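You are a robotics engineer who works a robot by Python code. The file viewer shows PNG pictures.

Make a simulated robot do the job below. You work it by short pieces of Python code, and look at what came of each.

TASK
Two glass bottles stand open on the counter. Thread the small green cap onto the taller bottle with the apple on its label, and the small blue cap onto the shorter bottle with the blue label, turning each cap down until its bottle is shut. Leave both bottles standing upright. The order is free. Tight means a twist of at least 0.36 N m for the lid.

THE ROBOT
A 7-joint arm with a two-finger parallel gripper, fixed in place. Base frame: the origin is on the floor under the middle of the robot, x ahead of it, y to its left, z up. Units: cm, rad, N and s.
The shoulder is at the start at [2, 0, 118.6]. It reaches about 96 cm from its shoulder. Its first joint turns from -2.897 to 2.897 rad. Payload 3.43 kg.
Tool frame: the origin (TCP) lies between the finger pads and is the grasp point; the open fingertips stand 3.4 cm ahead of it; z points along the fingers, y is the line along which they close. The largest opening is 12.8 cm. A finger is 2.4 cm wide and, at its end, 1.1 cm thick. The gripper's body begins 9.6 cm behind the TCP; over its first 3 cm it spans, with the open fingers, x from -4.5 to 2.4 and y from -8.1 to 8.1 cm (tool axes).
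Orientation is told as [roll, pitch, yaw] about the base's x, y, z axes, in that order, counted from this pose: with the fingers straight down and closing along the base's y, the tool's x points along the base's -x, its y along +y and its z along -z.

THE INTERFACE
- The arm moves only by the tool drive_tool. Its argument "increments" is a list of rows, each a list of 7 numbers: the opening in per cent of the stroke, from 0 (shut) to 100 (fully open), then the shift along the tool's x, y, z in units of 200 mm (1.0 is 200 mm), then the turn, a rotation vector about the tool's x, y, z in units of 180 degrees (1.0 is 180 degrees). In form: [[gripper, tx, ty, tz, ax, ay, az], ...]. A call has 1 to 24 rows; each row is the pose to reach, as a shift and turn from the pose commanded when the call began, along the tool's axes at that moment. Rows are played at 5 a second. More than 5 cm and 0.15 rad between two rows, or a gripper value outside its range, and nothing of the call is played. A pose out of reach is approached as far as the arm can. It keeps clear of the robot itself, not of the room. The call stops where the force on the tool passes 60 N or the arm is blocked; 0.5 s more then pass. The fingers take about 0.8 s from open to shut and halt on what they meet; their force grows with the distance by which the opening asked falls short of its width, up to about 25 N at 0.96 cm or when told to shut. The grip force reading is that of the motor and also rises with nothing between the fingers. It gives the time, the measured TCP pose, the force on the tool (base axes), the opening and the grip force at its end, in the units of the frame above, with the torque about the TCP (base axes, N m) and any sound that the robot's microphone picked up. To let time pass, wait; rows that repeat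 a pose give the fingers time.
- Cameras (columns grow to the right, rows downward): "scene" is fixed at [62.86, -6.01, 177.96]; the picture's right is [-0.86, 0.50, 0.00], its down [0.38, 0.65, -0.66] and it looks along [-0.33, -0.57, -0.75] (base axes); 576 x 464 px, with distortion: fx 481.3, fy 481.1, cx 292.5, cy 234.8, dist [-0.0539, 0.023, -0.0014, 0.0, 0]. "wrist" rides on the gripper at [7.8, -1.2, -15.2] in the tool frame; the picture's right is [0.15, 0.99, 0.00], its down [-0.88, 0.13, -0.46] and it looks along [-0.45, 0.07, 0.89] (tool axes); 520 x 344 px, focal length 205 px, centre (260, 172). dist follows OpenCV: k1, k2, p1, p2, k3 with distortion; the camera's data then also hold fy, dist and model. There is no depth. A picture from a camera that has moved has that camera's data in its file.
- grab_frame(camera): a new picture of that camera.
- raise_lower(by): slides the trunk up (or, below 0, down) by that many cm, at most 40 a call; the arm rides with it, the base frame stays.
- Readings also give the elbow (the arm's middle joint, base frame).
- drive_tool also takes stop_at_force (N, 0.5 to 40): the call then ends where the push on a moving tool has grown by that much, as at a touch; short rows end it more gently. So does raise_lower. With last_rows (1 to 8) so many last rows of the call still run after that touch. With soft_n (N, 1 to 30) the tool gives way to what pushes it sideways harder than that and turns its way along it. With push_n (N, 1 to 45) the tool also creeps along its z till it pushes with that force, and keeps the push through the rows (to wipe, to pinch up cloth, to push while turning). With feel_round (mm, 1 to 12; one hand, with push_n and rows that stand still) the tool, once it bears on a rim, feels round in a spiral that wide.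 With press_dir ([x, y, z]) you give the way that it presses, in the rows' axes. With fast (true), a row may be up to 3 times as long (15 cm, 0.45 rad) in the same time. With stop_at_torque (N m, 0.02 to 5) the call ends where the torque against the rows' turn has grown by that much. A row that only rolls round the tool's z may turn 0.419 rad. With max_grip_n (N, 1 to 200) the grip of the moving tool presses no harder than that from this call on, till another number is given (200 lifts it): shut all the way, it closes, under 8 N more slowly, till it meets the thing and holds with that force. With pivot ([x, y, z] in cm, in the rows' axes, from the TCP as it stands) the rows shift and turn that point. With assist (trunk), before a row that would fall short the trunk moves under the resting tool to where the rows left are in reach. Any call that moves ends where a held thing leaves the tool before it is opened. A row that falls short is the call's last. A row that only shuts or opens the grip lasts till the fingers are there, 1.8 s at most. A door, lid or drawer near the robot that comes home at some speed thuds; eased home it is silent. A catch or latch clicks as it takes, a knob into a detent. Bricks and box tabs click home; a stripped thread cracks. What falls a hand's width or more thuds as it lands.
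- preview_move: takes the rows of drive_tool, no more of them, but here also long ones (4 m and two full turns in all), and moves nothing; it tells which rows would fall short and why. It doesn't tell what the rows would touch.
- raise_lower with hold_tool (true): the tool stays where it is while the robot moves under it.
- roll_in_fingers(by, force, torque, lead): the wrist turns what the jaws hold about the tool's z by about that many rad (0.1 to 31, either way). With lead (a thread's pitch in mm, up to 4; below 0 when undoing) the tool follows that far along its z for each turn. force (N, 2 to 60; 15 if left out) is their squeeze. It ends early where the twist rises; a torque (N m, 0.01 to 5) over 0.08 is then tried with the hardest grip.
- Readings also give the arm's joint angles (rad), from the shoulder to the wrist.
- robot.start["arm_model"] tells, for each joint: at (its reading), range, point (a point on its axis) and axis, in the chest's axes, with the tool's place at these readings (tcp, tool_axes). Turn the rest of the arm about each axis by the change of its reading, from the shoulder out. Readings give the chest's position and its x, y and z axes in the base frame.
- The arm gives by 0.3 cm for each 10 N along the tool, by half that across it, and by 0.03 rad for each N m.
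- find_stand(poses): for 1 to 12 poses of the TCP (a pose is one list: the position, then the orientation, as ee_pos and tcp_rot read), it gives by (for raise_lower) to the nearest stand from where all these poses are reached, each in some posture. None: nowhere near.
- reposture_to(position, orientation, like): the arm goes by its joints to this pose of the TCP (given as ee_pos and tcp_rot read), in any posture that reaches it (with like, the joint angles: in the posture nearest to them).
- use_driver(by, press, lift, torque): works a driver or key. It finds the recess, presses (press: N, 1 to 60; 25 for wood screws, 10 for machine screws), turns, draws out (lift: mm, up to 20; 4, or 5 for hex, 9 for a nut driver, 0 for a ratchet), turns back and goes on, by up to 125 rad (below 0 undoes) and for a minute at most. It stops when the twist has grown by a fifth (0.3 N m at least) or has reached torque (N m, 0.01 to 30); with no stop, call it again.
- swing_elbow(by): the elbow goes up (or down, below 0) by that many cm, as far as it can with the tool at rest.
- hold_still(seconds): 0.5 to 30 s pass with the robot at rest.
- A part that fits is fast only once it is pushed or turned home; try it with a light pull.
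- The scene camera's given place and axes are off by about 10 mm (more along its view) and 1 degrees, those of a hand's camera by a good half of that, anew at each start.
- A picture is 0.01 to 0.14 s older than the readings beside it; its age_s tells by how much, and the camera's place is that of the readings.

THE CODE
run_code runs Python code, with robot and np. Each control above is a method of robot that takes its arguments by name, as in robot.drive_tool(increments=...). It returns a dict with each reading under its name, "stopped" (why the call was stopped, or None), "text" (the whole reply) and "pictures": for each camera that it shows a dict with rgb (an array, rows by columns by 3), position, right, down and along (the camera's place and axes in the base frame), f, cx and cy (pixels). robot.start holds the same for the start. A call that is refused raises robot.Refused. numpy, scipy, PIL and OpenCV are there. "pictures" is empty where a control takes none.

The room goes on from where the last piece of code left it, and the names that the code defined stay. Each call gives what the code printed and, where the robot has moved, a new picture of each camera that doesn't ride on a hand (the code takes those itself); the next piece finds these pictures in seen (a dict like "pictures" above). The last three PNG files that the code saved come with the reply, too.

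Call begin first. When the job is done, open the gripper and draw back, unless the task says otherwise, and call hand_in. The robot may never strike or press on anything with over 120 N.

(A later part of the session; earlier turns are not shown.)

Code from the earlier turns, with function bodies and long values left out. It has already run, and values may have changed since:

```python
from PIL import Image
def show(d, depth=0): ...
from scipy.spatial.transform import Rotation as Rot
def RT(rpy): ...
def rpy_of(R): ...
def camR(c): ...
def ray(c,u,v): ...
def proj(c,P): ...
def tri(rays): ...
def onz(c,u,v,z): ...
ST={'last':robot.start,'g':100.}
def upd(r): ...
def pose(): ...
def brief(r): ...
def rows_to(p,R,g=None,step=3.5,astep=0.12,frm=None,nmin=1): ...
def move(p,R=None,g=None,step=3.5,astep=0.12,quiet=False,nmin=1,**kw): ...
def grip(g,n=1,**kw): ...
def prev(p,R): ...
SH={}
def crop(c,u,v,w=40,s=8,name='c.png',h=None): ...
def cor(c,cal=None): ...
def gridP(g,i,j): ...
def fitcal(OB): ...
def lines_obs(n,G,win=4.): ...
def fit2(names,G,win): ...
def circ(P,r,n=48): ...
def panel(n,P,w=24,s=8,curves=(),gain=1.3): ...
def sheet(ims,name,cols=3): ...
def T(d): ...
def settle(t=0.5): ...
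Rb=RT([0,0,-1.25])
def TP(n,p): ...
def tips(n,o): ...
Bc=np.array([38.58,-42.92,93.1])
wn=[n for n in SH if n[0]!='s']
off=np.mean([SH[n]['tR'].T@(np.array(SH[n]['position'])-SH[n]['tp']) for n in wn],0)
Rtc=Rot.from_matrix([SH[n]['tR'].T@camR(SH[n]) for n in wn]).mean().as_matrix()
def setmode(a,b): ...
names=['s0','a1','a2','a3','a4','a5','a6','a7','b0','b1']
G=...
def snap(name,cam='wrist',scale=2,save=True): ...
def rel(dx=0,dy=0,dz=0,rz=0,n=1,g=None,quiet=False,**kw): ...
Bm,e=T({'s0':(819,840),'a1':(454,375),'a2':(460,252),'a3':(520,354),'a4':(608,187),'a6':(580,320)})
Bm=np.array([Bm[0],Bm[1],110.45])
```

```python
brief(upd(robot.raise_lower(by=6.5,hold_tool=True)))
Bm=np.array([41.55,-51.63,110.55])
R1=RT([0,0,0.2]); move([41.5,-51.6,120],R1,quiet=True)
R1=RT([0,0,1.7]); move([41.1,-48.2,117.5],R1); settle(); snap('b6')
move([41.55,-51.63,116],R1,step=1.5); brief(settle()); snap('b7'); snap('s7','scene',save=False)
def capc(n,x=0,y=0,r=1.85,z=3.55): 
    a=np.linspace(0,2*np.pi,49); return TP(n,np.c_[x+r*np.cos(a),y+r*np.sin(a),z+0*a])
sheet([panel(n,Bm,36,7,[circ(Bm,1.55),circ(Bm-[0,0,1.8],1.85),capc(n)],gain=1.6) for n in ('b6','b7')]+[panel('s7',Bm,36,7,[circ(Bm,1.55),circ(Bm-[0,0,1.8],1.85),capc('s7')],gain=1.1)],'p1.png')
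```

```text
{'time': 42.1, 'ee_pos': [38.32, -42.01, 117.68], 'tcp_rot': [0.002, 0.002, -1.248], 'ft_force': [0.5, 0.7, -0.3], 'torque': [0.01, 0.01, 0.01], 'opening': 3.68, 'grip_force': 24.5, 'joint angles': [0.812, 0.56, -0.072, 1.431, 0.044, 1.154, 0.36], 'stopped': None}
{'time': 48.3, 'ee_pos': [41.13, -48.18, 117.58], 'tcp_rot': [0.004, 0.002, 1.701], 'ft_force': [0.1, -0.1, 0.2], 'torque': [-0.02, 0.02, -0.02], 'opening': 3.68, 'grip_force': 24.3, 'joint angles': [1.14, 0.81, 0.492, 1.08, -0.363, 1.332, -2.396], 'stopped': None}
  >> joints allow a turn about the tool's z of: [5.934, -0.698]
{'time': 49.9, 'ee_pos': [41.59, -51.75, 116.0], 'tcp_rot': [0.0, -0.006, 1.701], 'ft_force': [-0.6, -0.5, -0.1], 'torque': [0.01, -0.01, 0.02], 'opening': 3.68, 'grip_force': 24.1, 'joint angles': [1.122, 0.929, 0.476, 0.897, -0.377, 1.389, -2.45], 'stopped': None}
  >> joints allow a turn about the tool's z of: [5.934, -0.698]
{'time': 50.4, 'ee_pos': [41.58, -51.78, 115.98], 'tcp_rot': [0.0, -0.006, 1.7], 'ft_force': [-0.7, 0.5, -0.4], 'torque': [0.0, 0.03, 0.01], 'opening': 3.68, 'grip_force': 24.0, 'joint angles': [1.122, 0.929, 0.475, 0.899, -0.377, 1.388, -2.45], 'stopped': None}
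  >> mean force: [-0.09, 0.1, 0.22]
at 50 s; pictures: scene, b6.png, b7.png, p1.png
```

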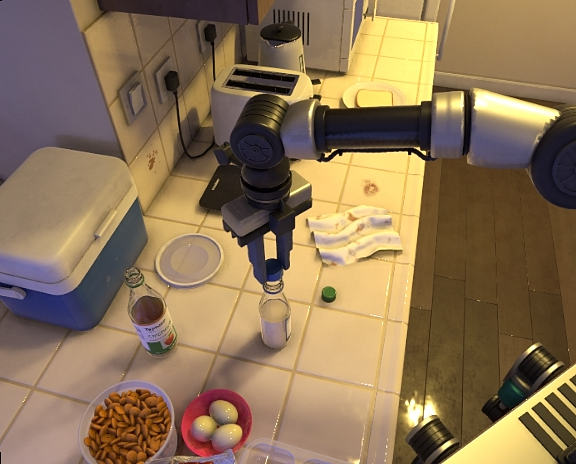

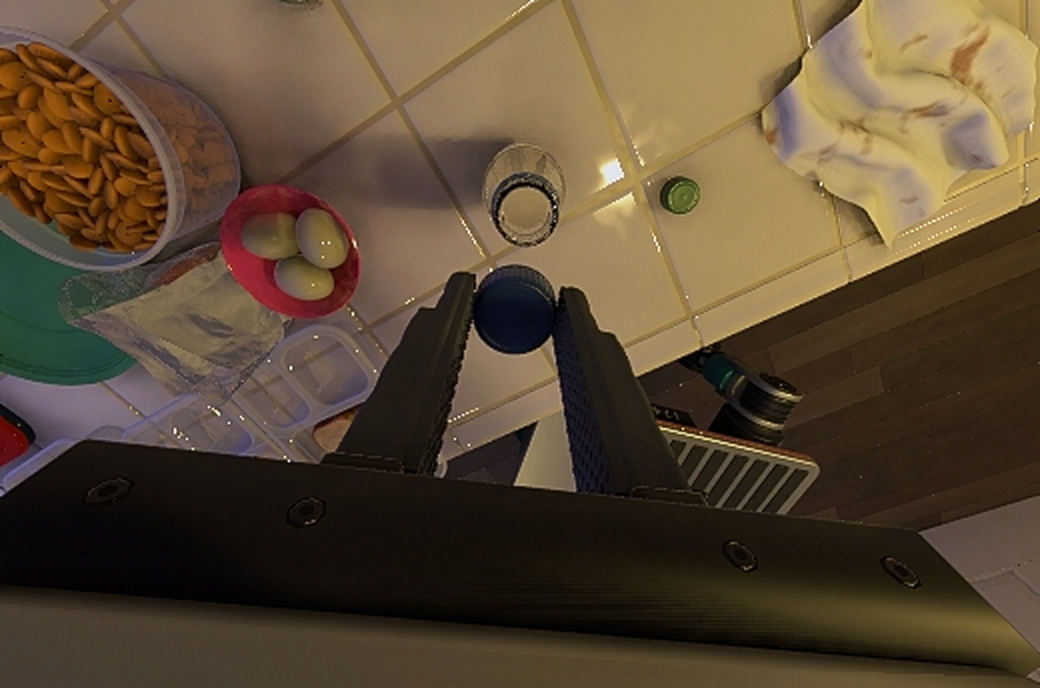

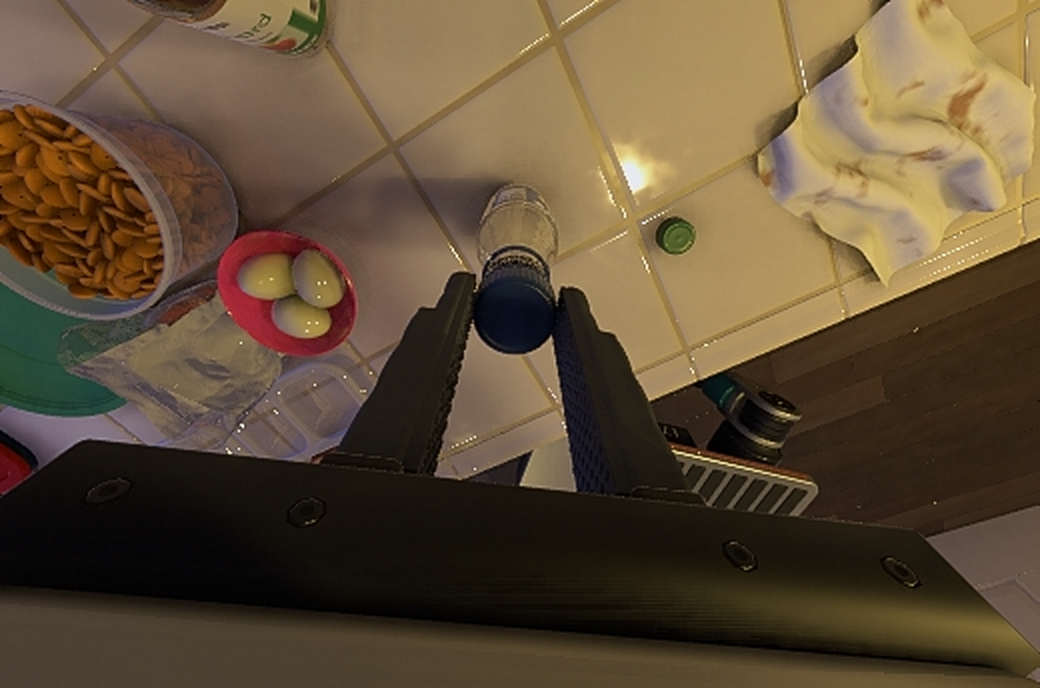

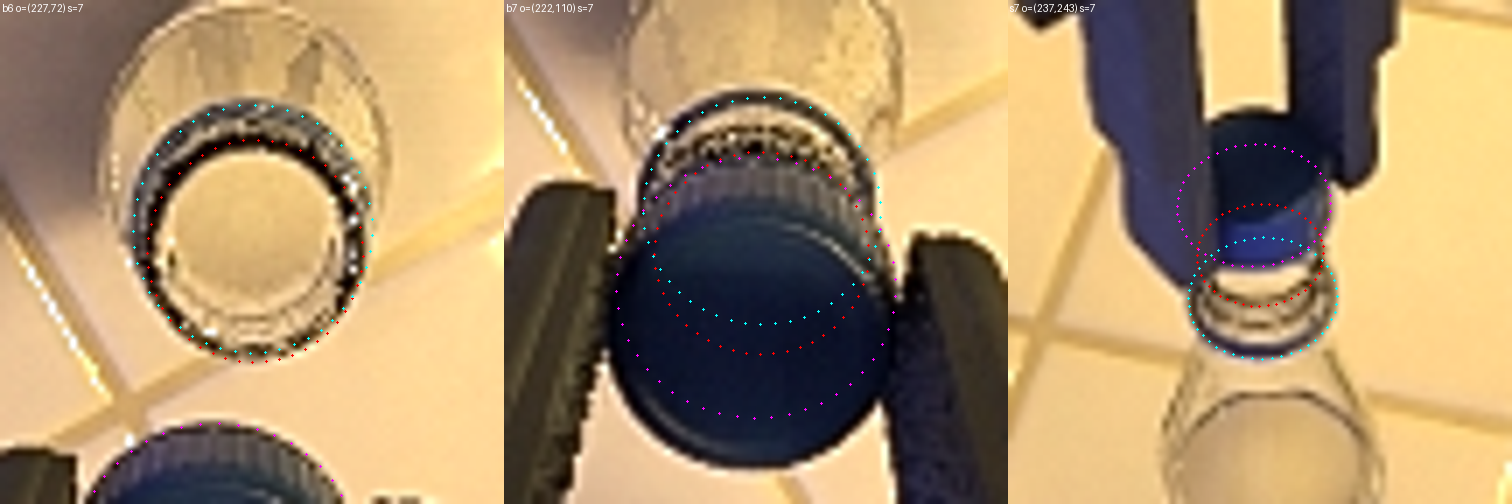

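```python
for n in ('b6','b7'):
    c=SH[n]; print(n,c['tp'],c['tR'].T@(Bm-c['tp']))
c=SH['b7']; q=c['tR'].T@(Bm-c['tp'])+[0.08,0,0]
r=rel(q[0],q[1],1.2,n=4); settle(); snap('b8',save=False)
r=rel(0,0,2.2,n=22,stop_at_force=2.5); brief(settle()); snap('b9',save=False); snap('s9','scene',save=False)
sheet([panel(n,Bm,36,7,[circ(Bm-[0,0,1.8],1.85),capc(n)],gain=1.6) for n in ('b8','b9')]+[panel('s9',Bm,36,7,[circ(Bm-[0,0,1.8],1.85)],gain=1.1)],'p1.png')
```

```text
b6 [ 41.189 -48.299 117.604] [3.331 0.043 7.063]
b7 [ 41.656 -51.81  115.965] [-0.161  0.089  5.416]
{'time': 51.7, 'ee_pos': [41.43, -51.57, 114.75], 'tcp_rot': [0.0, -0.006, 1.7], 'ft_force': [-0.3, 0.2, -1.1], 'torque': [0.03, 0.0, 0.0], 'opening': 3.68, 'grip_force': 23.6, 'joint angles': [1.129, 0.93, 0.473, 0.932, -0.379, 1.356, -2.447], 'stopped': None}
  >> joints allow a turn about the tool's z of: [5.934, -0.698]
{'time': 54.4, 'ee_pos': [41.39, -51.67, 114.29], 'tcp_rot': [-0.001, -0.006, 1.7], 'ft_force': [-0.3, -1.4, 0.6], 'torque': [-0.03, 0.01, 0.01], 'opening': 3.68, 'grip_force': 24.0, 'joint angles': [1.131, 0.932, 0.471, 0.942, -0.379, 1.342, -2.445], 'stopped': "stopped in row 9: the force on the tool changed by as much as was asked; the commanded pose now lies on the row's line, as far along as the tool got"}
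  >> joints allow a turn about the tool's z of: [5.934, -0.698]
  >> stopped in row 9: the force on the tool changed by as much as was asked; the commanded pose now lies on the row's line, as far along as the tool got
{'time': 54.9, 'ee_pos': [41.39, -51.67, 114.29], 'tcp_rot': [0.0, -0.006, 1.7], 'ft_force': [0.4, 0.0, 0.4], 'torque': [-0.01, -0.03, 0.0], 'opening': 3.68, 'grip_force': 24.6, 'joint angles': [1.131, 0.932, 0.471, 0.942, -0.379, 1.342, -2.445], 'stopped': None}
  >> mean force: [-0.37, -0.37, 0.35]
at 55 s; pictures: scene, p1.png
```

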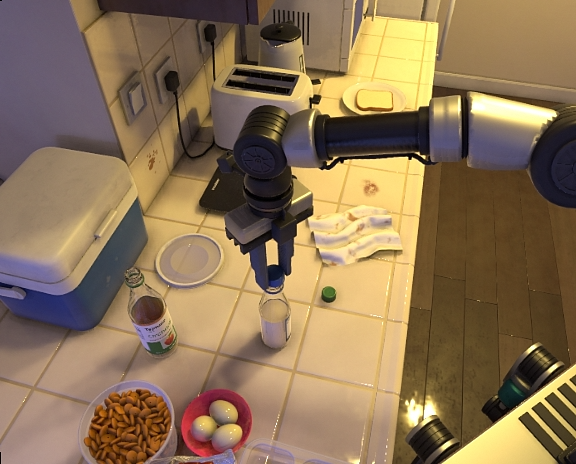

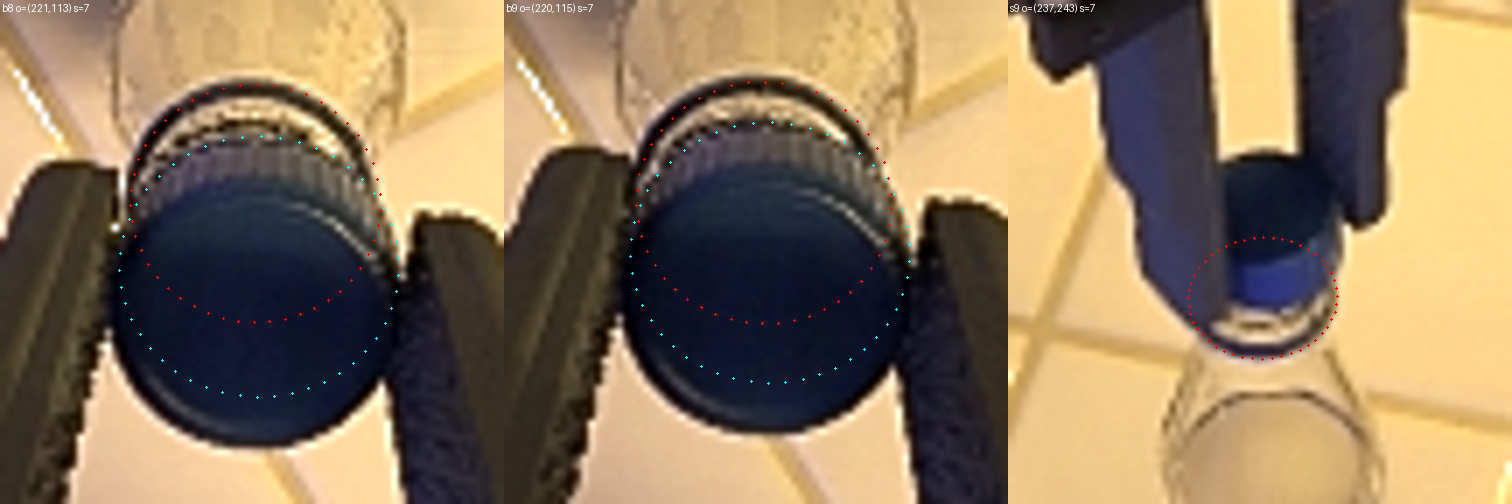

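```python
c=SH['b9']; print(c['tp'],c['tR'].T@(Bm-c['tp']))
r=rel(0,0,0,n=3,push_n=8,feel_round=4); brief(settle()); snap('b10',save=False); snap('s10','scene',save=False)
sheet([panel(n,Bm,36,7,[circ(Bm-[0,0,1.8],1.85),capc(n)],gain=1.6) for n in ('b9','b10')]+[panel('s10',Bm,36,7,[circ(Bm-[0,0,1.8],1.85)],gain=1.1)],'p1.png')
```

```text
[ 41.451 -51.701 114.298] [-0.037 -0.103  3.748]
{'time': 72.2, 'ee_pos': [41.34, -51.68, 114.26], 'tcp_rot': [-0.012, 0.004, 1.689], 'ft_force': [1.0, 1.0, 9.1], 'torque': [0.01, -0.16, 0.01], 'opening': 3.68, 'grip_force': 24.4, 'joint angles': [1.133, 0.922, 0.461, 0.962, -0.365, 1.319, -2.438], 'stopped': None}
  >> mean force: [0.25, -0.12, 7.8]
  >> joints allow a turn about the tool's z of: [5.934, -0.698]
  >> the tool went since the first touch: [-0.05, -0.01, -0.01]
{'time': 72.7, 'ee_pos': [41.34, -51.68, 114.25], 'tcp_rot': [-0.012, 0.004, 1.689], 'ft_force': [0.3, 0.9, 9.2], 'torque': [0.0, -0.1, 0.03], 'opening': 3.68, 'grip_force': 24.0, 'joint angles': [1.133, 0.922, 0.461, 0.963, -0.365, 1.318, -2.44], 'stopped': None}
  >> mean force: [0.94, 1.04, 8.81]
at 73 s; pictures: scene, p1.png
```

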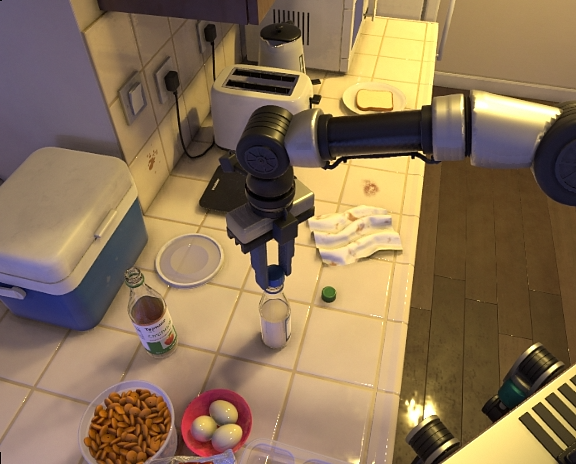

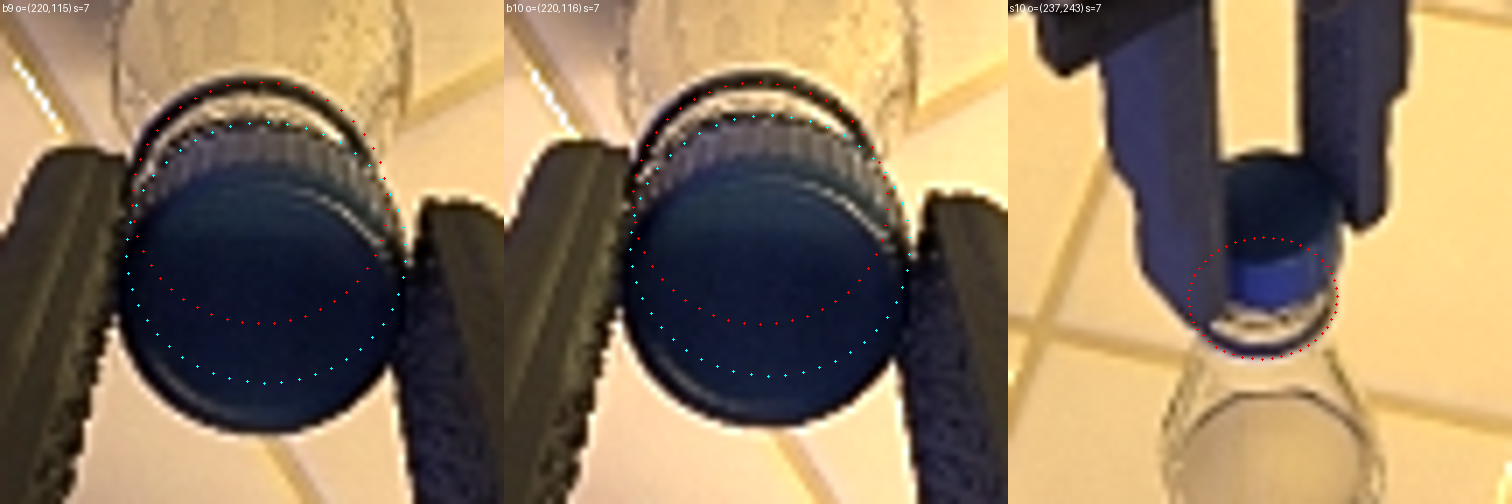

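```python
rel(0,0,-0.9,n=3,quiet=True)
R1=RT([0,0,1.7])
move([41.56,-51.68,114.9],R1,nmin=2,quiet=True); brief(settle()); snap('c1',save=False); snap('sc1','scene',save=False)
rel(rz=1.5,n=6,quiet=True); brief(settle()); snap('c2',save=False); snap('sc2','scene',save=False)
rel(rz=1.6,n=6,quiet=True); brief(settle()); snap('c3',save=False); snap('sc3','scene',save=False)
for n in ('c1','c2','c3'):
    c=SH[n]; print(n,c['tp'],c['tR'].T@(Bm-c['tp']))
sheet([panel(n,Bm,28,9,[circ(Bm-[0,0,1.8],1.85),capc(n)],gain=1.6) for n in ('c1','c2','c3')]+[panel(n,Bm,21,12,[circ(Bm-[0,0,1.8],1.85),capc(n)],gain=1.1) for n in ('sc1','sc2','sc3')],'p1.png')
```

```text
{'time': 75.1, 'ee_pos': [41.51, -51.78, 115.1], 'tcp_rot': [-0.004, 0.0, 1.697], 'ft_force': [-0.7, -0.4, 0.7], 'torque': [-0.01, 0.01, -0.01], 'opening': 3.68, 'grip_force': 23.8, 'joint angles': [1.121, 0.93, 0.461, 0.92, -0.367, 1.358, -2.45], 'stopped': None}
  >> mean force: [0.38, -0.24, 0.32]
{'time': 77.3, 'ee_pos': [41.59, -51.75, 114.88], 'tcp_rot': [0.002, -0.004, 0.208], 'ft_force': [-0.6, 0.1, -0.5], 'torque': [0.03, -0.01, 0.04], 'opening': 3.68, 'grip_force': 23.9, 'joint angles': [0.995, 0.899, 0.173, 0.922, -0.136, 1.332, -1.061], 'stopped': None}
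  >> mean force: [0.32, 0.02, -0.05]
{'time': 79.6, 'ee_pos': [41.64, -51.53, 114.93], 'tcp_rot': [0.002, 0.002, -1.392], 'ft_force': [1.0, 0.5, -0.3], 'torque': [0.01, -0.01, -0.01], 'opening': 3.68, 'grip_force': 24.0, 'joint angles': [0.855, 0.894, -0.138, 0.925, 0.112, 1.328, 0.422], 'stopped': None}
  >> mean force: [-0.02, -0.01, 0.11]
c1 [ 41.547 -51.867 115.084] [-0.227 -0.011  4.535]
c2 [ 41.577 -51.76  114.908] [0.018 0.121 4.358]
c3 [ 41.651 -51.623 114.921] [ 0.006 -0.114  4.37 ]
at 80 s; pictures: scene, p1.png
```

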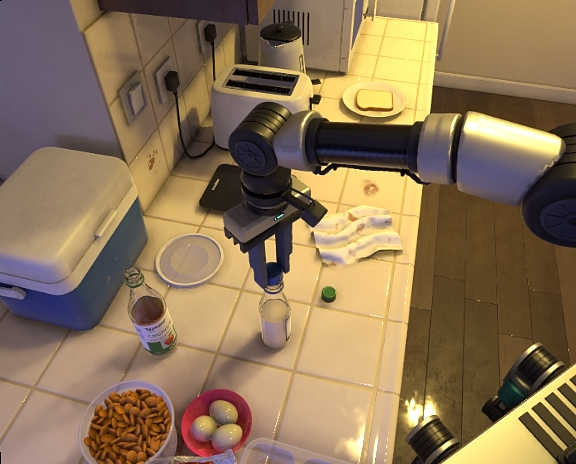

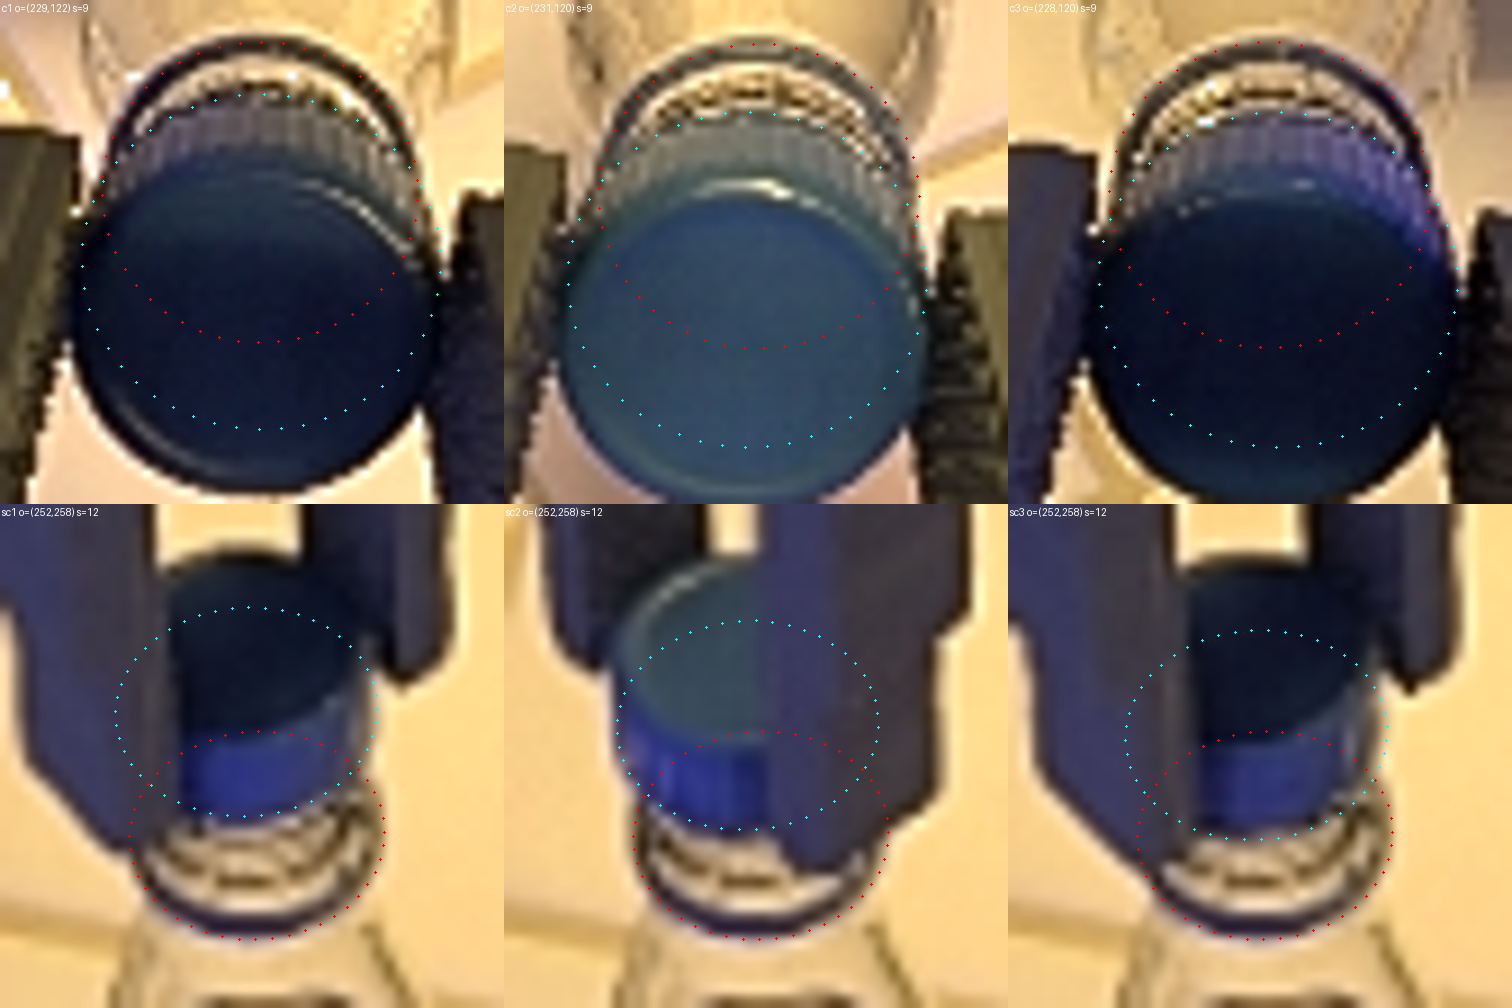

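```python
move([41.55,-51.66,114.7],RT([0,0,-0.44]),astep=0.14,quiet=True); brief(settle()); snap('d1',save=False); snap('sd1','scene',save=False)
c=SH['d1']; print(c['tp'],c['tR'].T@(Bm-c['tp']))
sheet([panel('d1',Bm,32,11,[],gain=1.6),panel('sd1',Bm,22,16,[],gain=1.1)],'p1.png',2)
```

```text
{'time': 82.1, 'ee_pos': [41.68, -51.85, 114.77], 'tcp_rot': [0.003, 0.002, -0.443], 'ft_force': [0.0, 0.3, 0.6], 'torque': [0.02, 0.02, -0.06], 'opening': 3.68, 'grip_force': 23.8, 'joint angles': [0.934, 0.897, 0.031, 0.92, -0.024, 1.326, -0.463], 'stopped': None}
  >> mean force: [-0.01, 0.14, 0.25]
[ 41.624 -51.852 114.738] [0.157 0.161 4.188]
at 82 s; pictures: scene, p1.png
```

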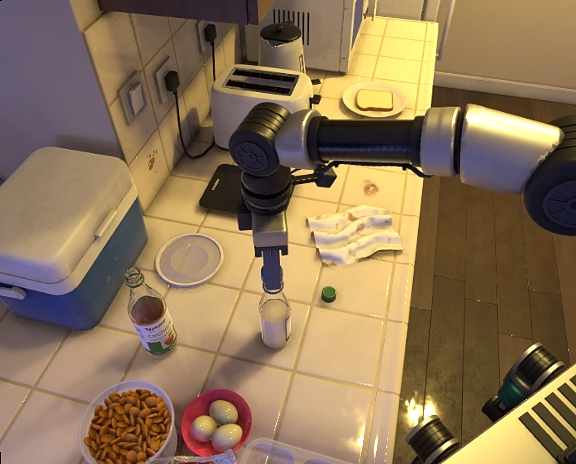

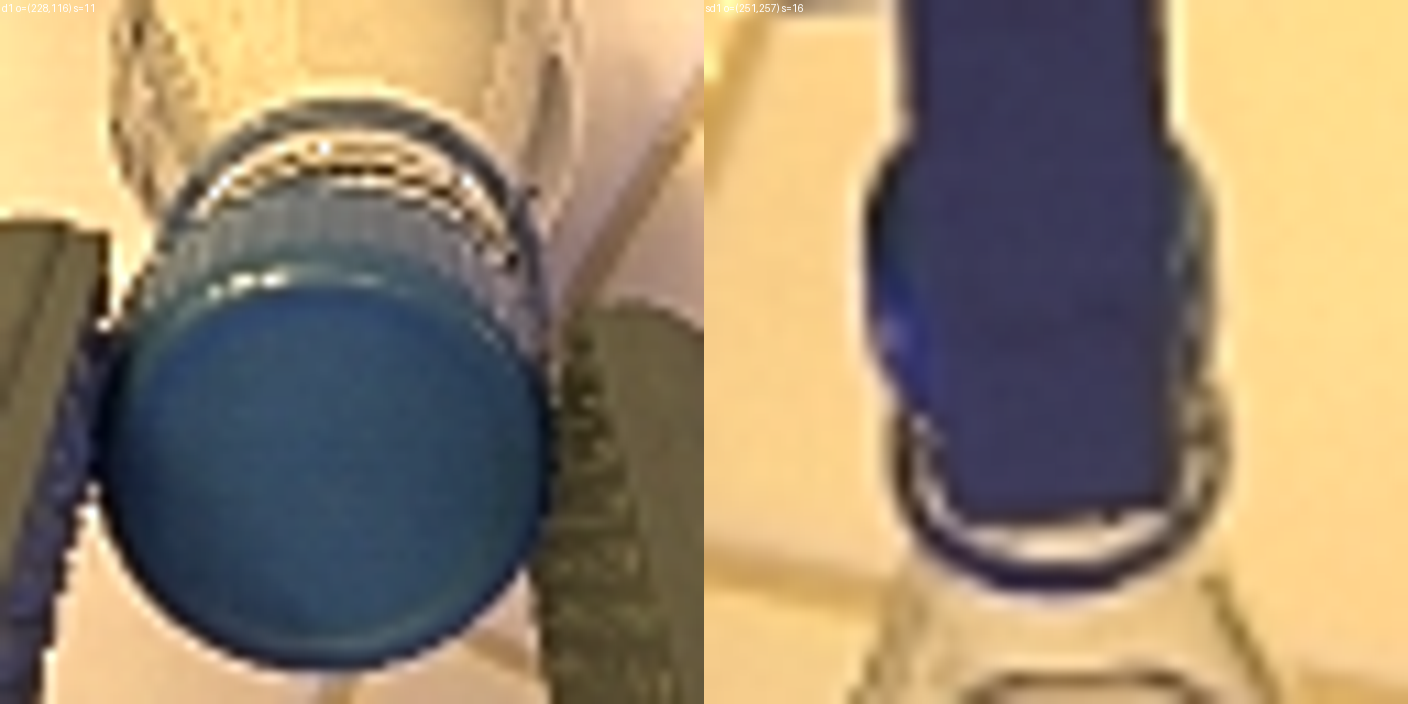

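```python
rel(0.085,0.15,0,n=2,quiet=True); brief(settle()); snap('d2',save=False); snap('sd2','scene',save=False)
r=rel(0,0,1.8,n=20,stop_at_force=2.5); brief(settle()); snap('d3',save=False); snap('sd3','scene',save=False)
sheet([panel('d2',Bm,32,11,[],gain=1.6),panel('sd2',Bm,22,16,[],gain=1.1),panel('d3',Bm,32,11,[],gain=1.6),panel('sd3',Bm,22,16,[],gain=1.1)],'p1.png',2)
```

```text
{'time': 83.2, 'ee_pos': [41.46, -51.67, 114.82], 'tcp_rot': [0.003, 0.002, -0.443], 'ft_force': [-0.5, 0.9, 0.5], 'torque': [0.04, 0.04, -0.01], 'opening': 3.68, 'grip_force': 24.4, 'joint angles': [0.932, 0.892, 0.031, 0.929, -0.024, 1.323, -0.461], 'stopped': None}
  >> mean force: [-0.12, 0.34, -0.28]
{'time': 87.5, 'ee_pos': [41.56, -51.59, 113.09], 'tcp_rot': [0.003, 0.002, -0.443], 'ft_force': [-0.2, 0.7, 0.6], 'torque': [0.02, -0.02, 0.01], 'opening': 3.68, 'grip_force': 24.4, 'joint angles': [0.932, 0.902, 0.031, 0.956, -0.024, 1.285, -0.461], 'stopped': "stopped in row 19: the force on the tool changed by as much as was asked; the commanded pose now lies on the row's line, as far along as the tool got"}
  >> joints allow a turn about the tool's z of: [3.84, -2.793]
  >> stopped in row 19: the force on the tool changed by as much as was asked; the commanded pose now lies on the row's line, as far along as the tool got
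{'time': 88.0, 'ee_pos': [41.57, -51.59, 113.09], 'tcp_rot': [0.003, 0.002, -0.443], 'ft_force': [0.0, 1.2, 0.2], 'torque': [0.0, -0.04, 0.01], 'opening': 3.68, 'grip_force': 24.3, 'joint angles': [0.932, 0.902, 0.031, 0.956, -0.024, 1.285, -0.461], 'stopped': None}
  >> mean force: [-0.14, 0.19, -0.36]
at 88 s; pictures: scene, p1.png
```

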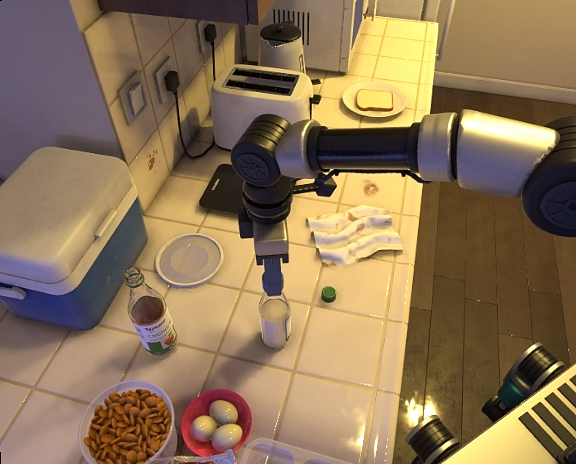

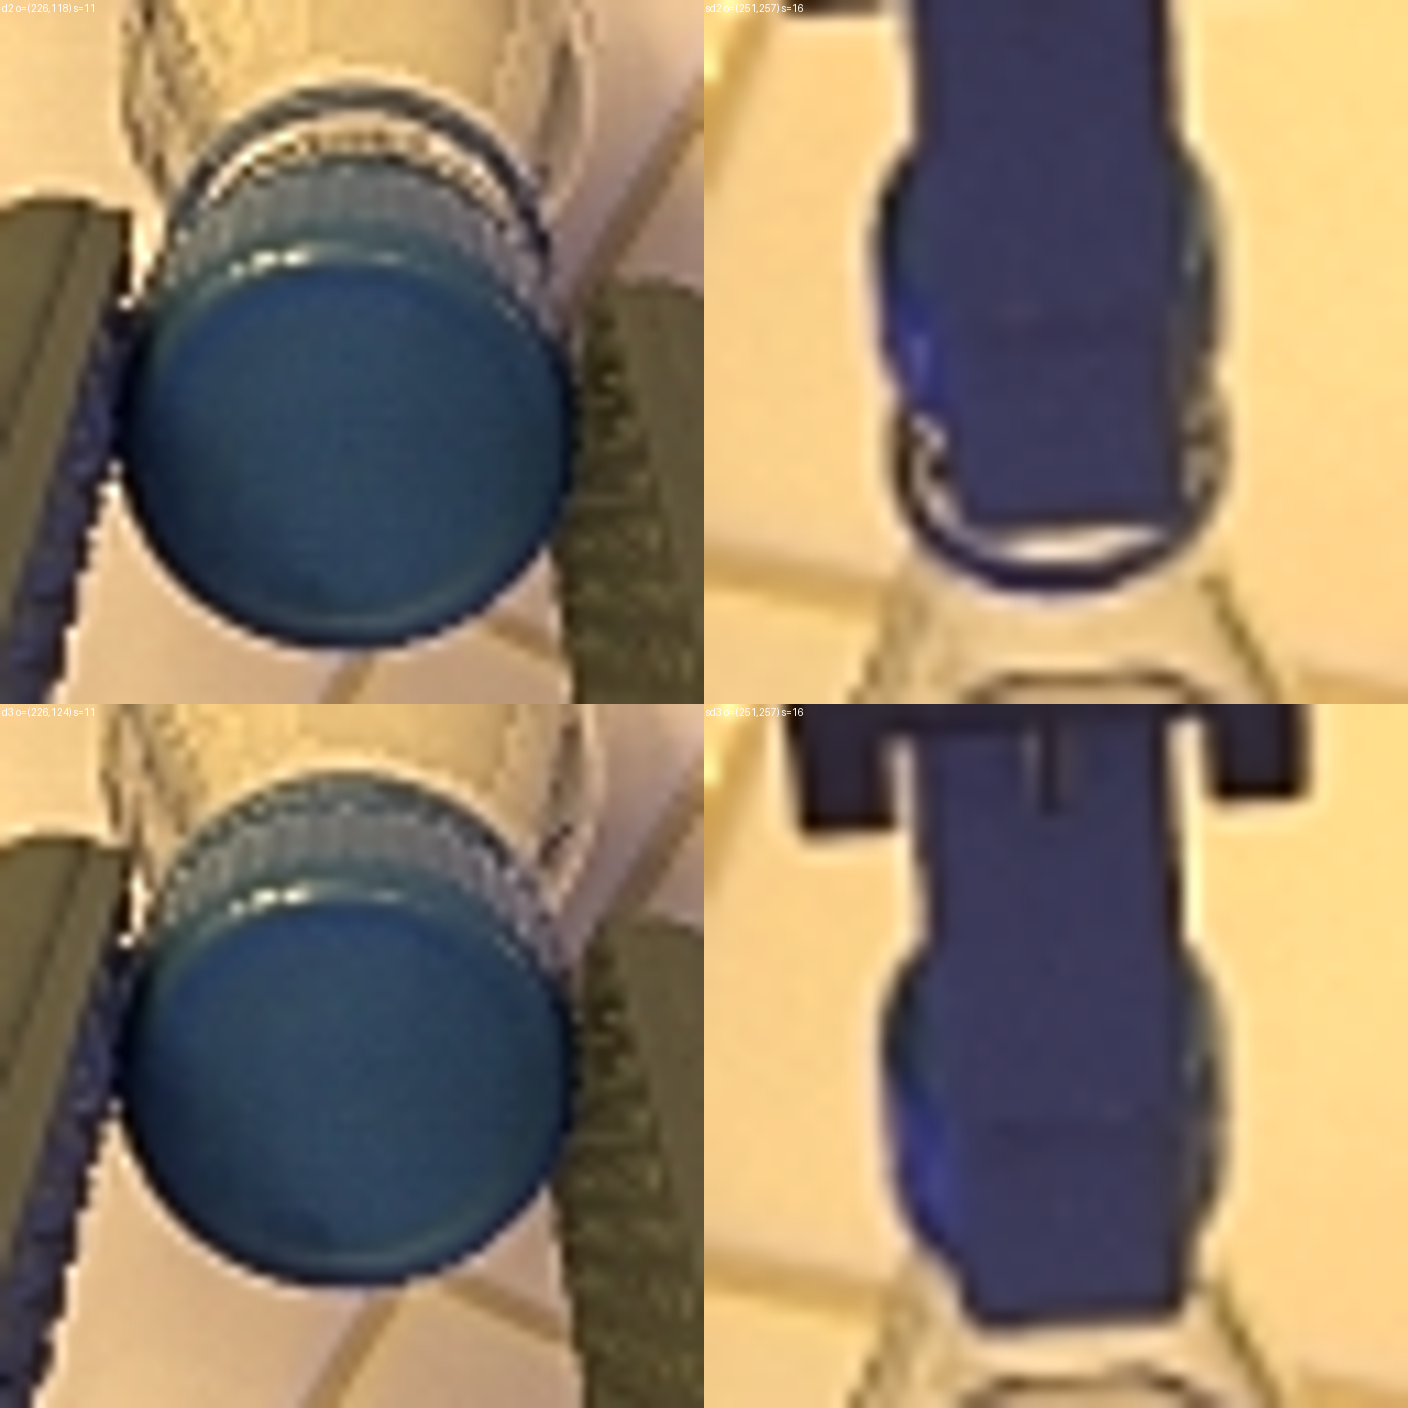

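```python
def bpanel(n,P,w=40,s=6): return panel(n,P,w,s,[],gain=1.1)
Bb=np.array([41.55,-51.63,100.])
r=rel(0,0,0,rz=1.6,n=10,push_n=8,stop_at_torque=0.2); snap('se1','scene',save=False)
if not r['stopped']:
    r=rel(0,0,0,rz=1.6,n=10,push_n=8,stop_at_torque=0.2)
snap('se2','scene',save=False); snap('e2')
sheet([bpanel(n,Bb) for n in ('s0','se1','se2')],'p1.png')
```

```text
{'time': 90.6, 'ee_pos': [41.59, -51.64, 113.12], 'tcp_rot': [0.0, 0.003, -2.043], 'ft_force': [0.3, -0.1, 6.0], 'torque': [0.02, -0.09, 0.05], 'opening': 3.68, 'grip_force': 24.1, 'joint angles': [0.791, 0.923, -0.283, 0.948, 0.236, 1.3, 1.016], 'stopped': None}
  >> joints allow a turn about the tool's z of: [2.094, -4.363]
{'time': 93.3, 'ee_pos': [41.62, -51.85, 112.94], 'tcp_rot': [0.001, 0.0, 2.637], 'ft_force': [1.6, 0.7, 8.5], 'torque': [0.05, -0.04, 0.04], 'opening': 3.68, 'grip_force': 24.4, 'joint angles': [0.663, 0.97, -0.579, 0.951, 0.483, 1.333, 2.505], 'stopped': None}
  >> joints allow a turn about the tool's z of: [0.524, -5.934]
at 93 s; pictures: scene, e2.png, p1.png
```

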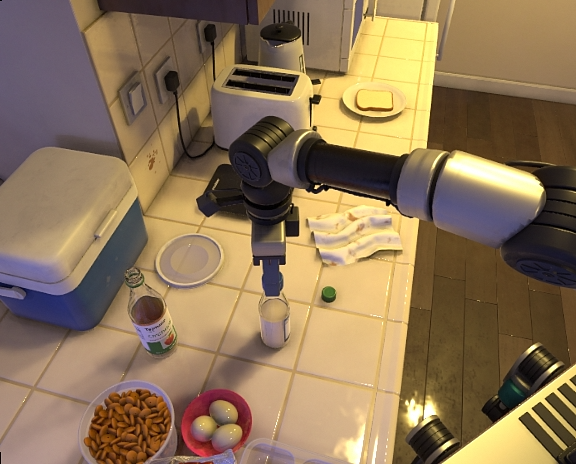

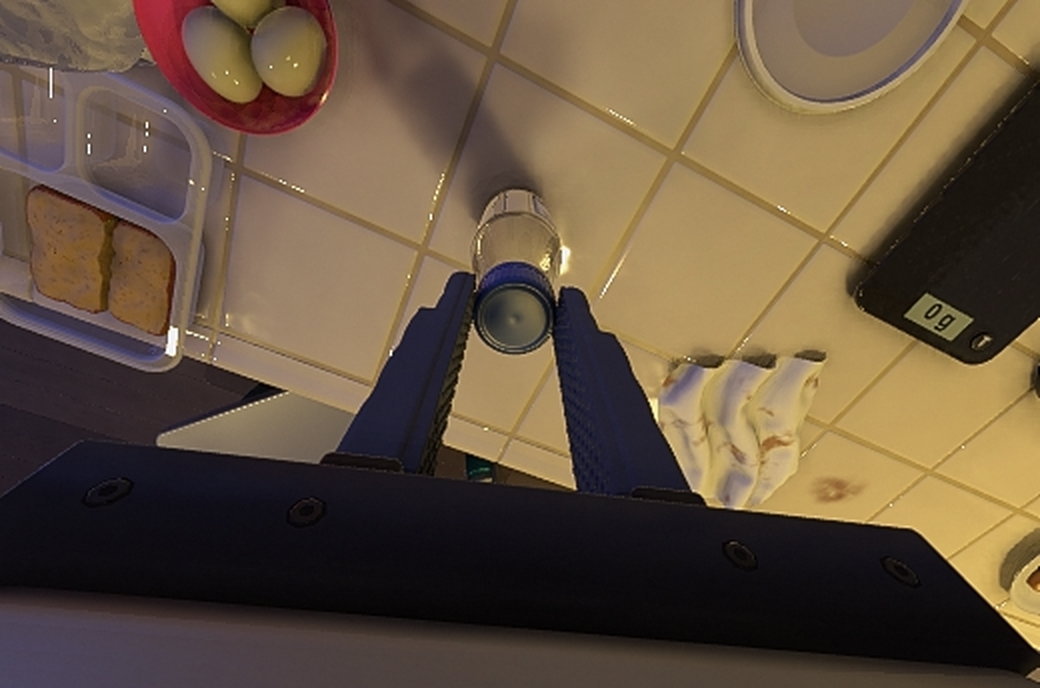

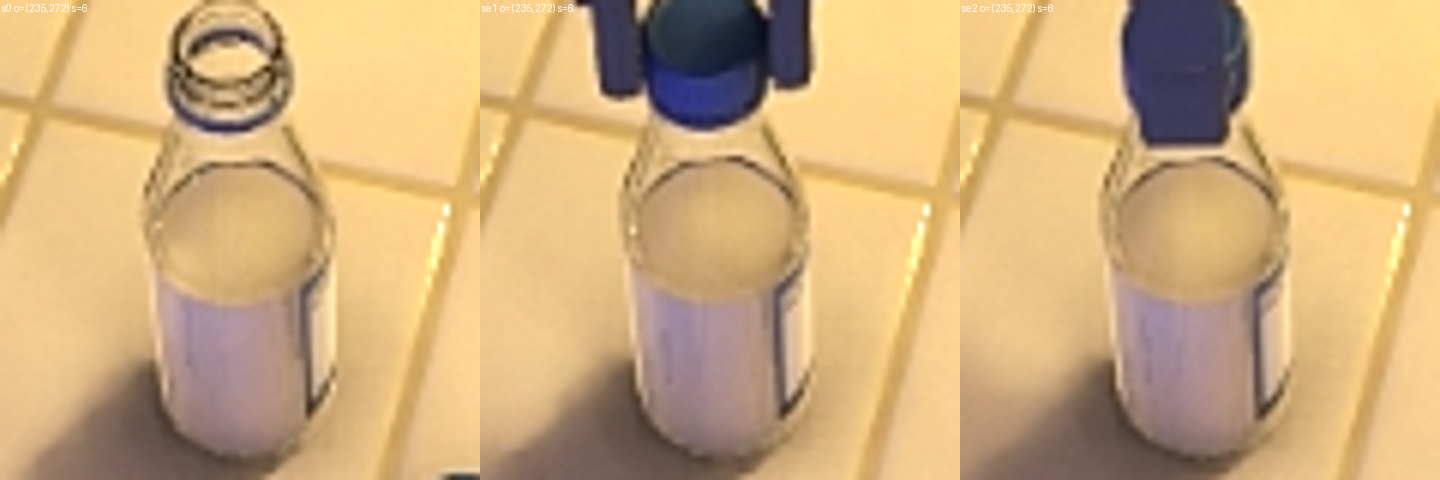

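```python
rel(0,0,-0.24,n=2,quiet=True); brief(settle())
grip(48)
rel(rz=-4.7,n=16,quiet=True); brief(settle()); snap('e3',save=False); snap('se3','scene',save=False)
c=SH['e3']; print(c['tp'],c['tR'].T@(Bm-c['tp']))
sheet([panel('e3',Bm,44,8,[capc('e3'),tips('e3',ST['last']['opening'])],gain=1.6),panel('se3',Bm,22,16,[],gain=1.1)],'p1.png',2)
```

```text
{'time': 94.3, 'ee_pos': [41.57, -51.84, 112.94], 'tcp_rot': [0.001, 0.0, 2.635], 'ft_force': [1.6, -0.1, 2.2], 'torque': [-0.06, -0.09, 0.04], 'opening': 3.68, 'grip_force': 24.5, 'joint angles': [0.661, 0.967, -0.579, 0.958, 0.485, 1.33, 2.505], 'stopped': None}
  >> mean force: [0.97, -0.77, 3.5]
{'time': 94.9, 'ee_pos': [41.57, -51.76, 112.83], 'tcp_rot': [0.0, -0.006, 2.635], 'ft_force': [0.0, 0.1, -0.5], 'torque': [0.01, 0.0, 0.02], 'opening': 6.17, 'grip_force': 0.1, 'joint angles': [0.663, 0.976, -0.579, 0.946, 0.482, 1.34, 2.51], 'stopped': None}
  >> mean force: [0.68, 0.09, 1.59]
  >> joints allow a turn about the tool's z of: [0.524, -5.934]
{'time': 99.2, 'ee_pos': [41.49, -51.63, 112.63], 'tcp_rot': [-0.003, 0.001, 1.052], 'ft_force': [0.4, -0.7, 0.2], 'torque': [0.0, 0.03, 0.01], 'opening': 6.17, 'grip_force': 0.0, 'joint angles': [1.047, 0.92, 0.283, 0.963, -0.236, 1.283, -1.859], 'stopped': None}
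  >> mean force: [0.32, -0.18, -0.05]
[ 41.485 -51.72  112.703] [-0.113 -0.008  2.153]
at 99 s; pictures: scene, p1.png
```

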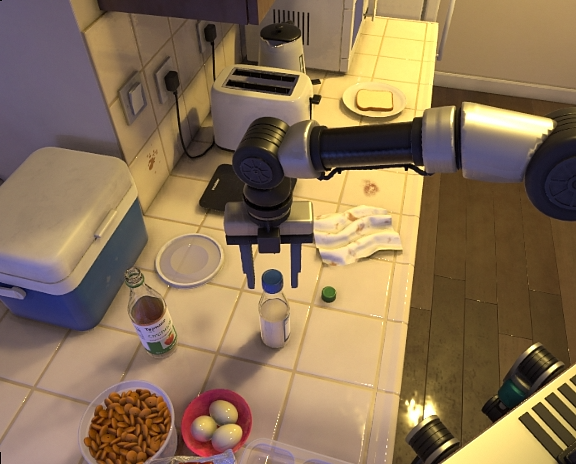

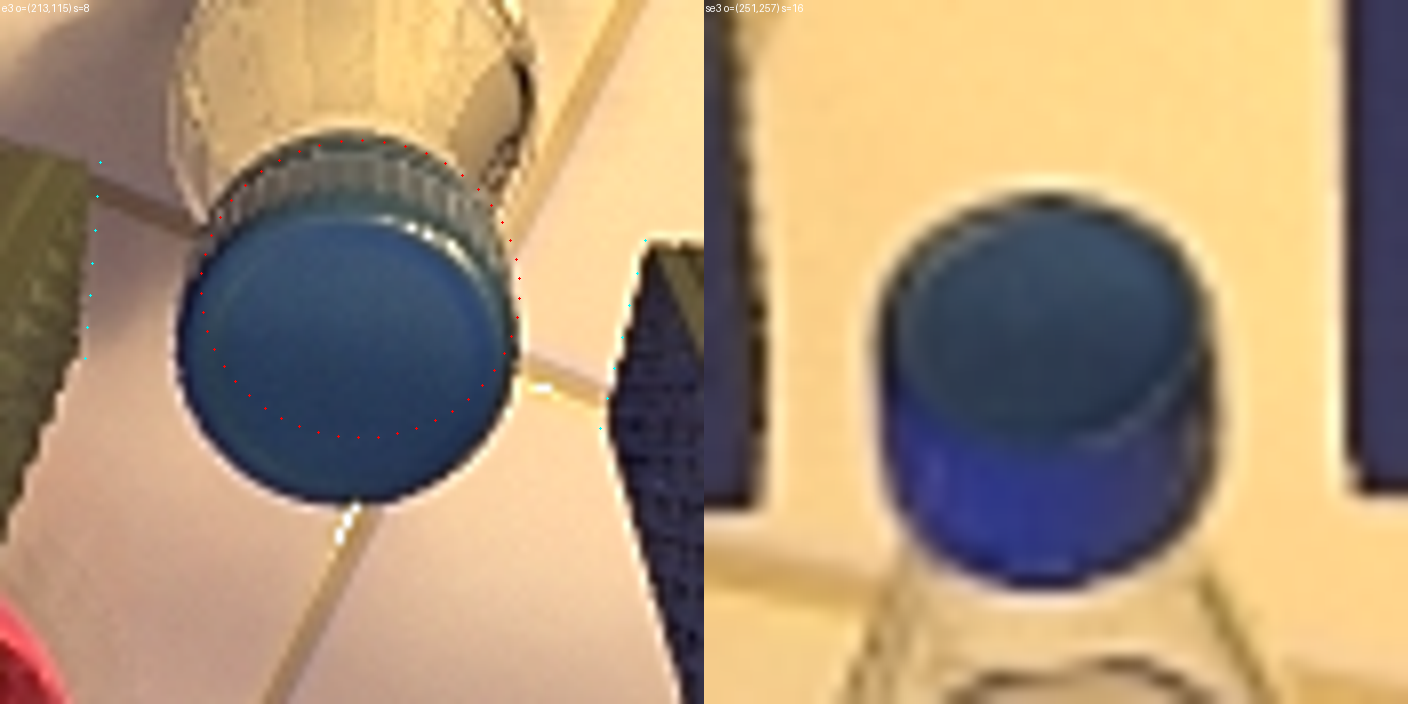

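```python
rel(0,-0.1,-0.3,n=2,quiet=True)
grip(34); grip(0); 
snap('e4',save=False)
def turn(rz,n,push,tq,tag,P=None):
    r=rel(0,0,0,rz=rz,n=n,push_n=push,stop_at_torque=tq); snap('s'+tag,'scene',save=False); snap(tag,save=False); return r
r=rel(n=4,push_n=15)
r=turn(1.5,12,15,0.15,'e5')
if not r['stopped']: r=turn(1.5,12,15,0.15,'e6')
sheet([bpanel(n,Bb) for n in ('se3','se5','se6') if n in SH],'p1.png')
```

```text
{'time': 100.7, 'ee_pos': [41.65, -51.72, 113.02], 'tcp_rot': [-0.001, 0.003, 1.052], 'ft_force': [0.1, -0.5, -0.4], 'torque': [0.02, 0.03, -0.03], 'opening': 4.36, 'grip_force': 0.1, 'joint angles': [1.045, 0.92, 0.283, 0.956, -0.234, 1.292, -1.857], 'stopped': None}
  >> mean force: [-0.18, -0.07, -0.16]
  >> joints allow a turn about the tool's z of: [5.236, -1.222]
{'time': 101.3, 'ee_pos': [41.66, -51.72, 113.02], 'tcp_rot': [-0.003, 0.001, 1.05], 'ft_force': [-0.7, -0.6, 0.0], 'torque': [0.02, -0.04, -0.03], 'opening': 3.64, 'grip_force': 24.8, 'joint angles': [1.045, 0.92, 0.283, 0.956, -0.234, 1.292, -1.857], 'stopped': None}
  >> mean force: [0.45, 0.0, -0.21]
  >> joints allow a turn about the tool's z of: [5.236, -1.222]
{'time': 102.3, 'ee_pos': [41.65, -51.71, 113.02], 'tcp_rot': [-0.005, 0.003, 1.052], 'ft_force': [-0.1, 1.2, 15.5], 'torque': [0.15, 0.13, 0.02], 'opening': 3.64, 'grip_force': 24.5, 'joint angles': [1.044, 0.923, 0.281, 0.951, -0.234, 1.29, -1.859], 'stopped': None}
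  >> mean force: [-0.39, 0.55, 10.89]
  >> joints allow a turn about the tool's z of: [5.236, -1.222]
{'time': 105.3, 'ee_pos': [41.69, -51.79, 112.85], 'tcp_rot': [-0.005, -0.005, -0.438], 'ft_force': [0.4, -0.7, 15.1], 'torque': [0.11, 0.1, 0.12], 'opening': 3.64, 'grip_force': 25.0, 'joint angles': [0.911, 0.908, -0.014, 0.956, 0.009, 1.272, -0.483], 'stopped': None}
  >> joints allow a turn about the tool's z of: [3.84, -2.793]
{'time': 108.8, 'ee_pos': [41.74, -51.77, 112.84], 'tcp_rot': [0.007, -0.006, -1.935], 'ft_force': [1.5, -1.9, 14.2], 'torque': [0.08, -0.03, 0.18], 'opening': 3.64, 'grip_force': 25.3, 'joint angles': [0.775, 0.922, -0.305, 0.96, 0.25, 1.283, 0.901], 'stopped': None}
  >> joints allow a turn about the tool's z of: [2.269, -4.363]
at 109 s; pictures: scene, p1.png
```

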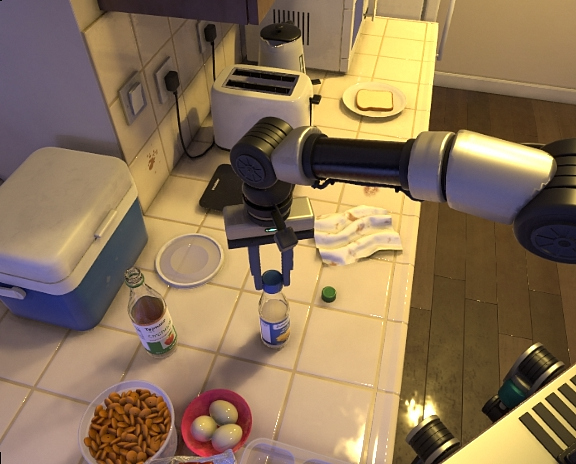

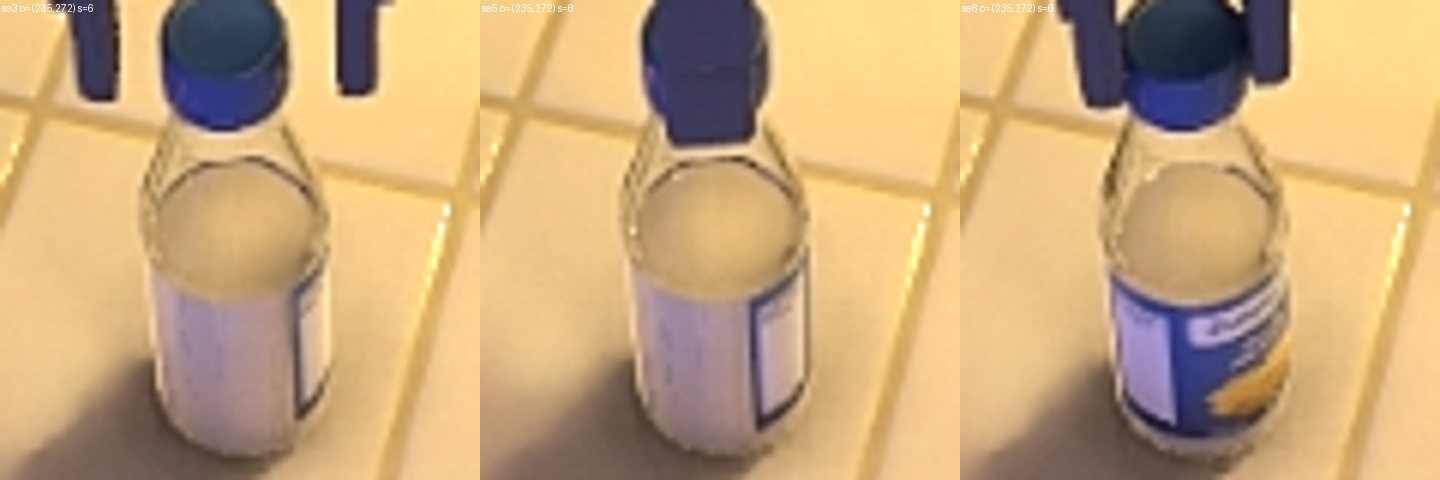

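```python
def meas(k=8,quiet=False):
    F=[];Tq=[]
    for i in range(k):
        r=settle(); F.append(r['ft_force']); Tq.append(r['torque'])
    F=np.array(F);Tq=np.array(Tq)
    if not quiet: print('F',F.mean(0),'T',Tq.mean(0),'Tz',Tq[:,2],'pos',r['ee_pos'],'rot',r['tcp_rot'],'open',r['opening'])
    return F.mean(0),Tq.mean(0)
meas()
r=rel(n=8,push_n=28); meas(4); snap('f1',save=False)
r=rel(rz=0.35,n=7,push_n=28,stop_at_torque=0.5); meas(); snap('f2',save=False); snap('sf2','scene',save=False)
def wp(n,w=40,s=6): return crop({'rgb':np.clip(SH[n]['rgb']*1.6,0,255).astype(np.uint8)},258,148,w,s,None)
sheet([wp('e4'),wp('f1'),wp('f2'),bpanel('se6',Bb),bpanel('sf2',Bb)],'p1.png')
```

```text
F [ 0.912  0.625 14.463] T [-0.01   0.083  0.043] Tz [ 0.11  0.07 -0.02  0.02  0.02  0.03  0.03  0.08] pos [41.71, -51.78, 112.83] rot [0.001, -0.002, -1.942] open 3.64
{'time': 114.6, 'ee_pos': [41.73, -51.79, 112.82], 'tcp_rot': [0.002, -0.003, -1.942], 'ft_force': [0.5, 0.7, 28.2], 'torque': [0.26, 0.21, 0.03], 'opening': 3.64, 'grip_force': 24.7, 'joint angles': [0.778, 0.934, -0.305, 0.939, 0.251, 1.299, 0.908], 'stopped': None}
  >> mean force: [0.22, 0.82, 25.57]
  >> joints allow a turn about the tool's z of: [2.269, -4.363]
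F [ 0.575  0.95  27.225] T [0.15  0.223 0.037] Tz [0.01 0.05 0.07 0.02] pos [41.73, -51.8, 112.82] rot [-0.001, -0.004, -1.941] open 3.64
{'time': 119.4, 'ee_pos': [41.41, -51.78, 112.88], 'tcp_rot': [0.002, -0.007, -2.284], 'ft_force': [-1.6, -1.3, 28.3], 'torque': [0.11, 0.25, 0.29], 'opening': 3.64, 'grip_force': 25.4, 'joint angles': [0.749, 0.941, -0.374, 0.944, 0.304, 1.302, 1.227], 'stopped': None}
  >> joints allow a turn about the tool's z of: [1.92, -4.712]
F [-1.725 -0.237 27.462] T [0.129 0.217 0.089] Tz [0.17 0.16 0.08 0.09 0.06 0.06 0.06 0.03] pos [41.41, -51.78, 112.88] rot [0.001, -0.006, -2.294] open 3.64
at 123 s; pictures: scene, p1.png
```

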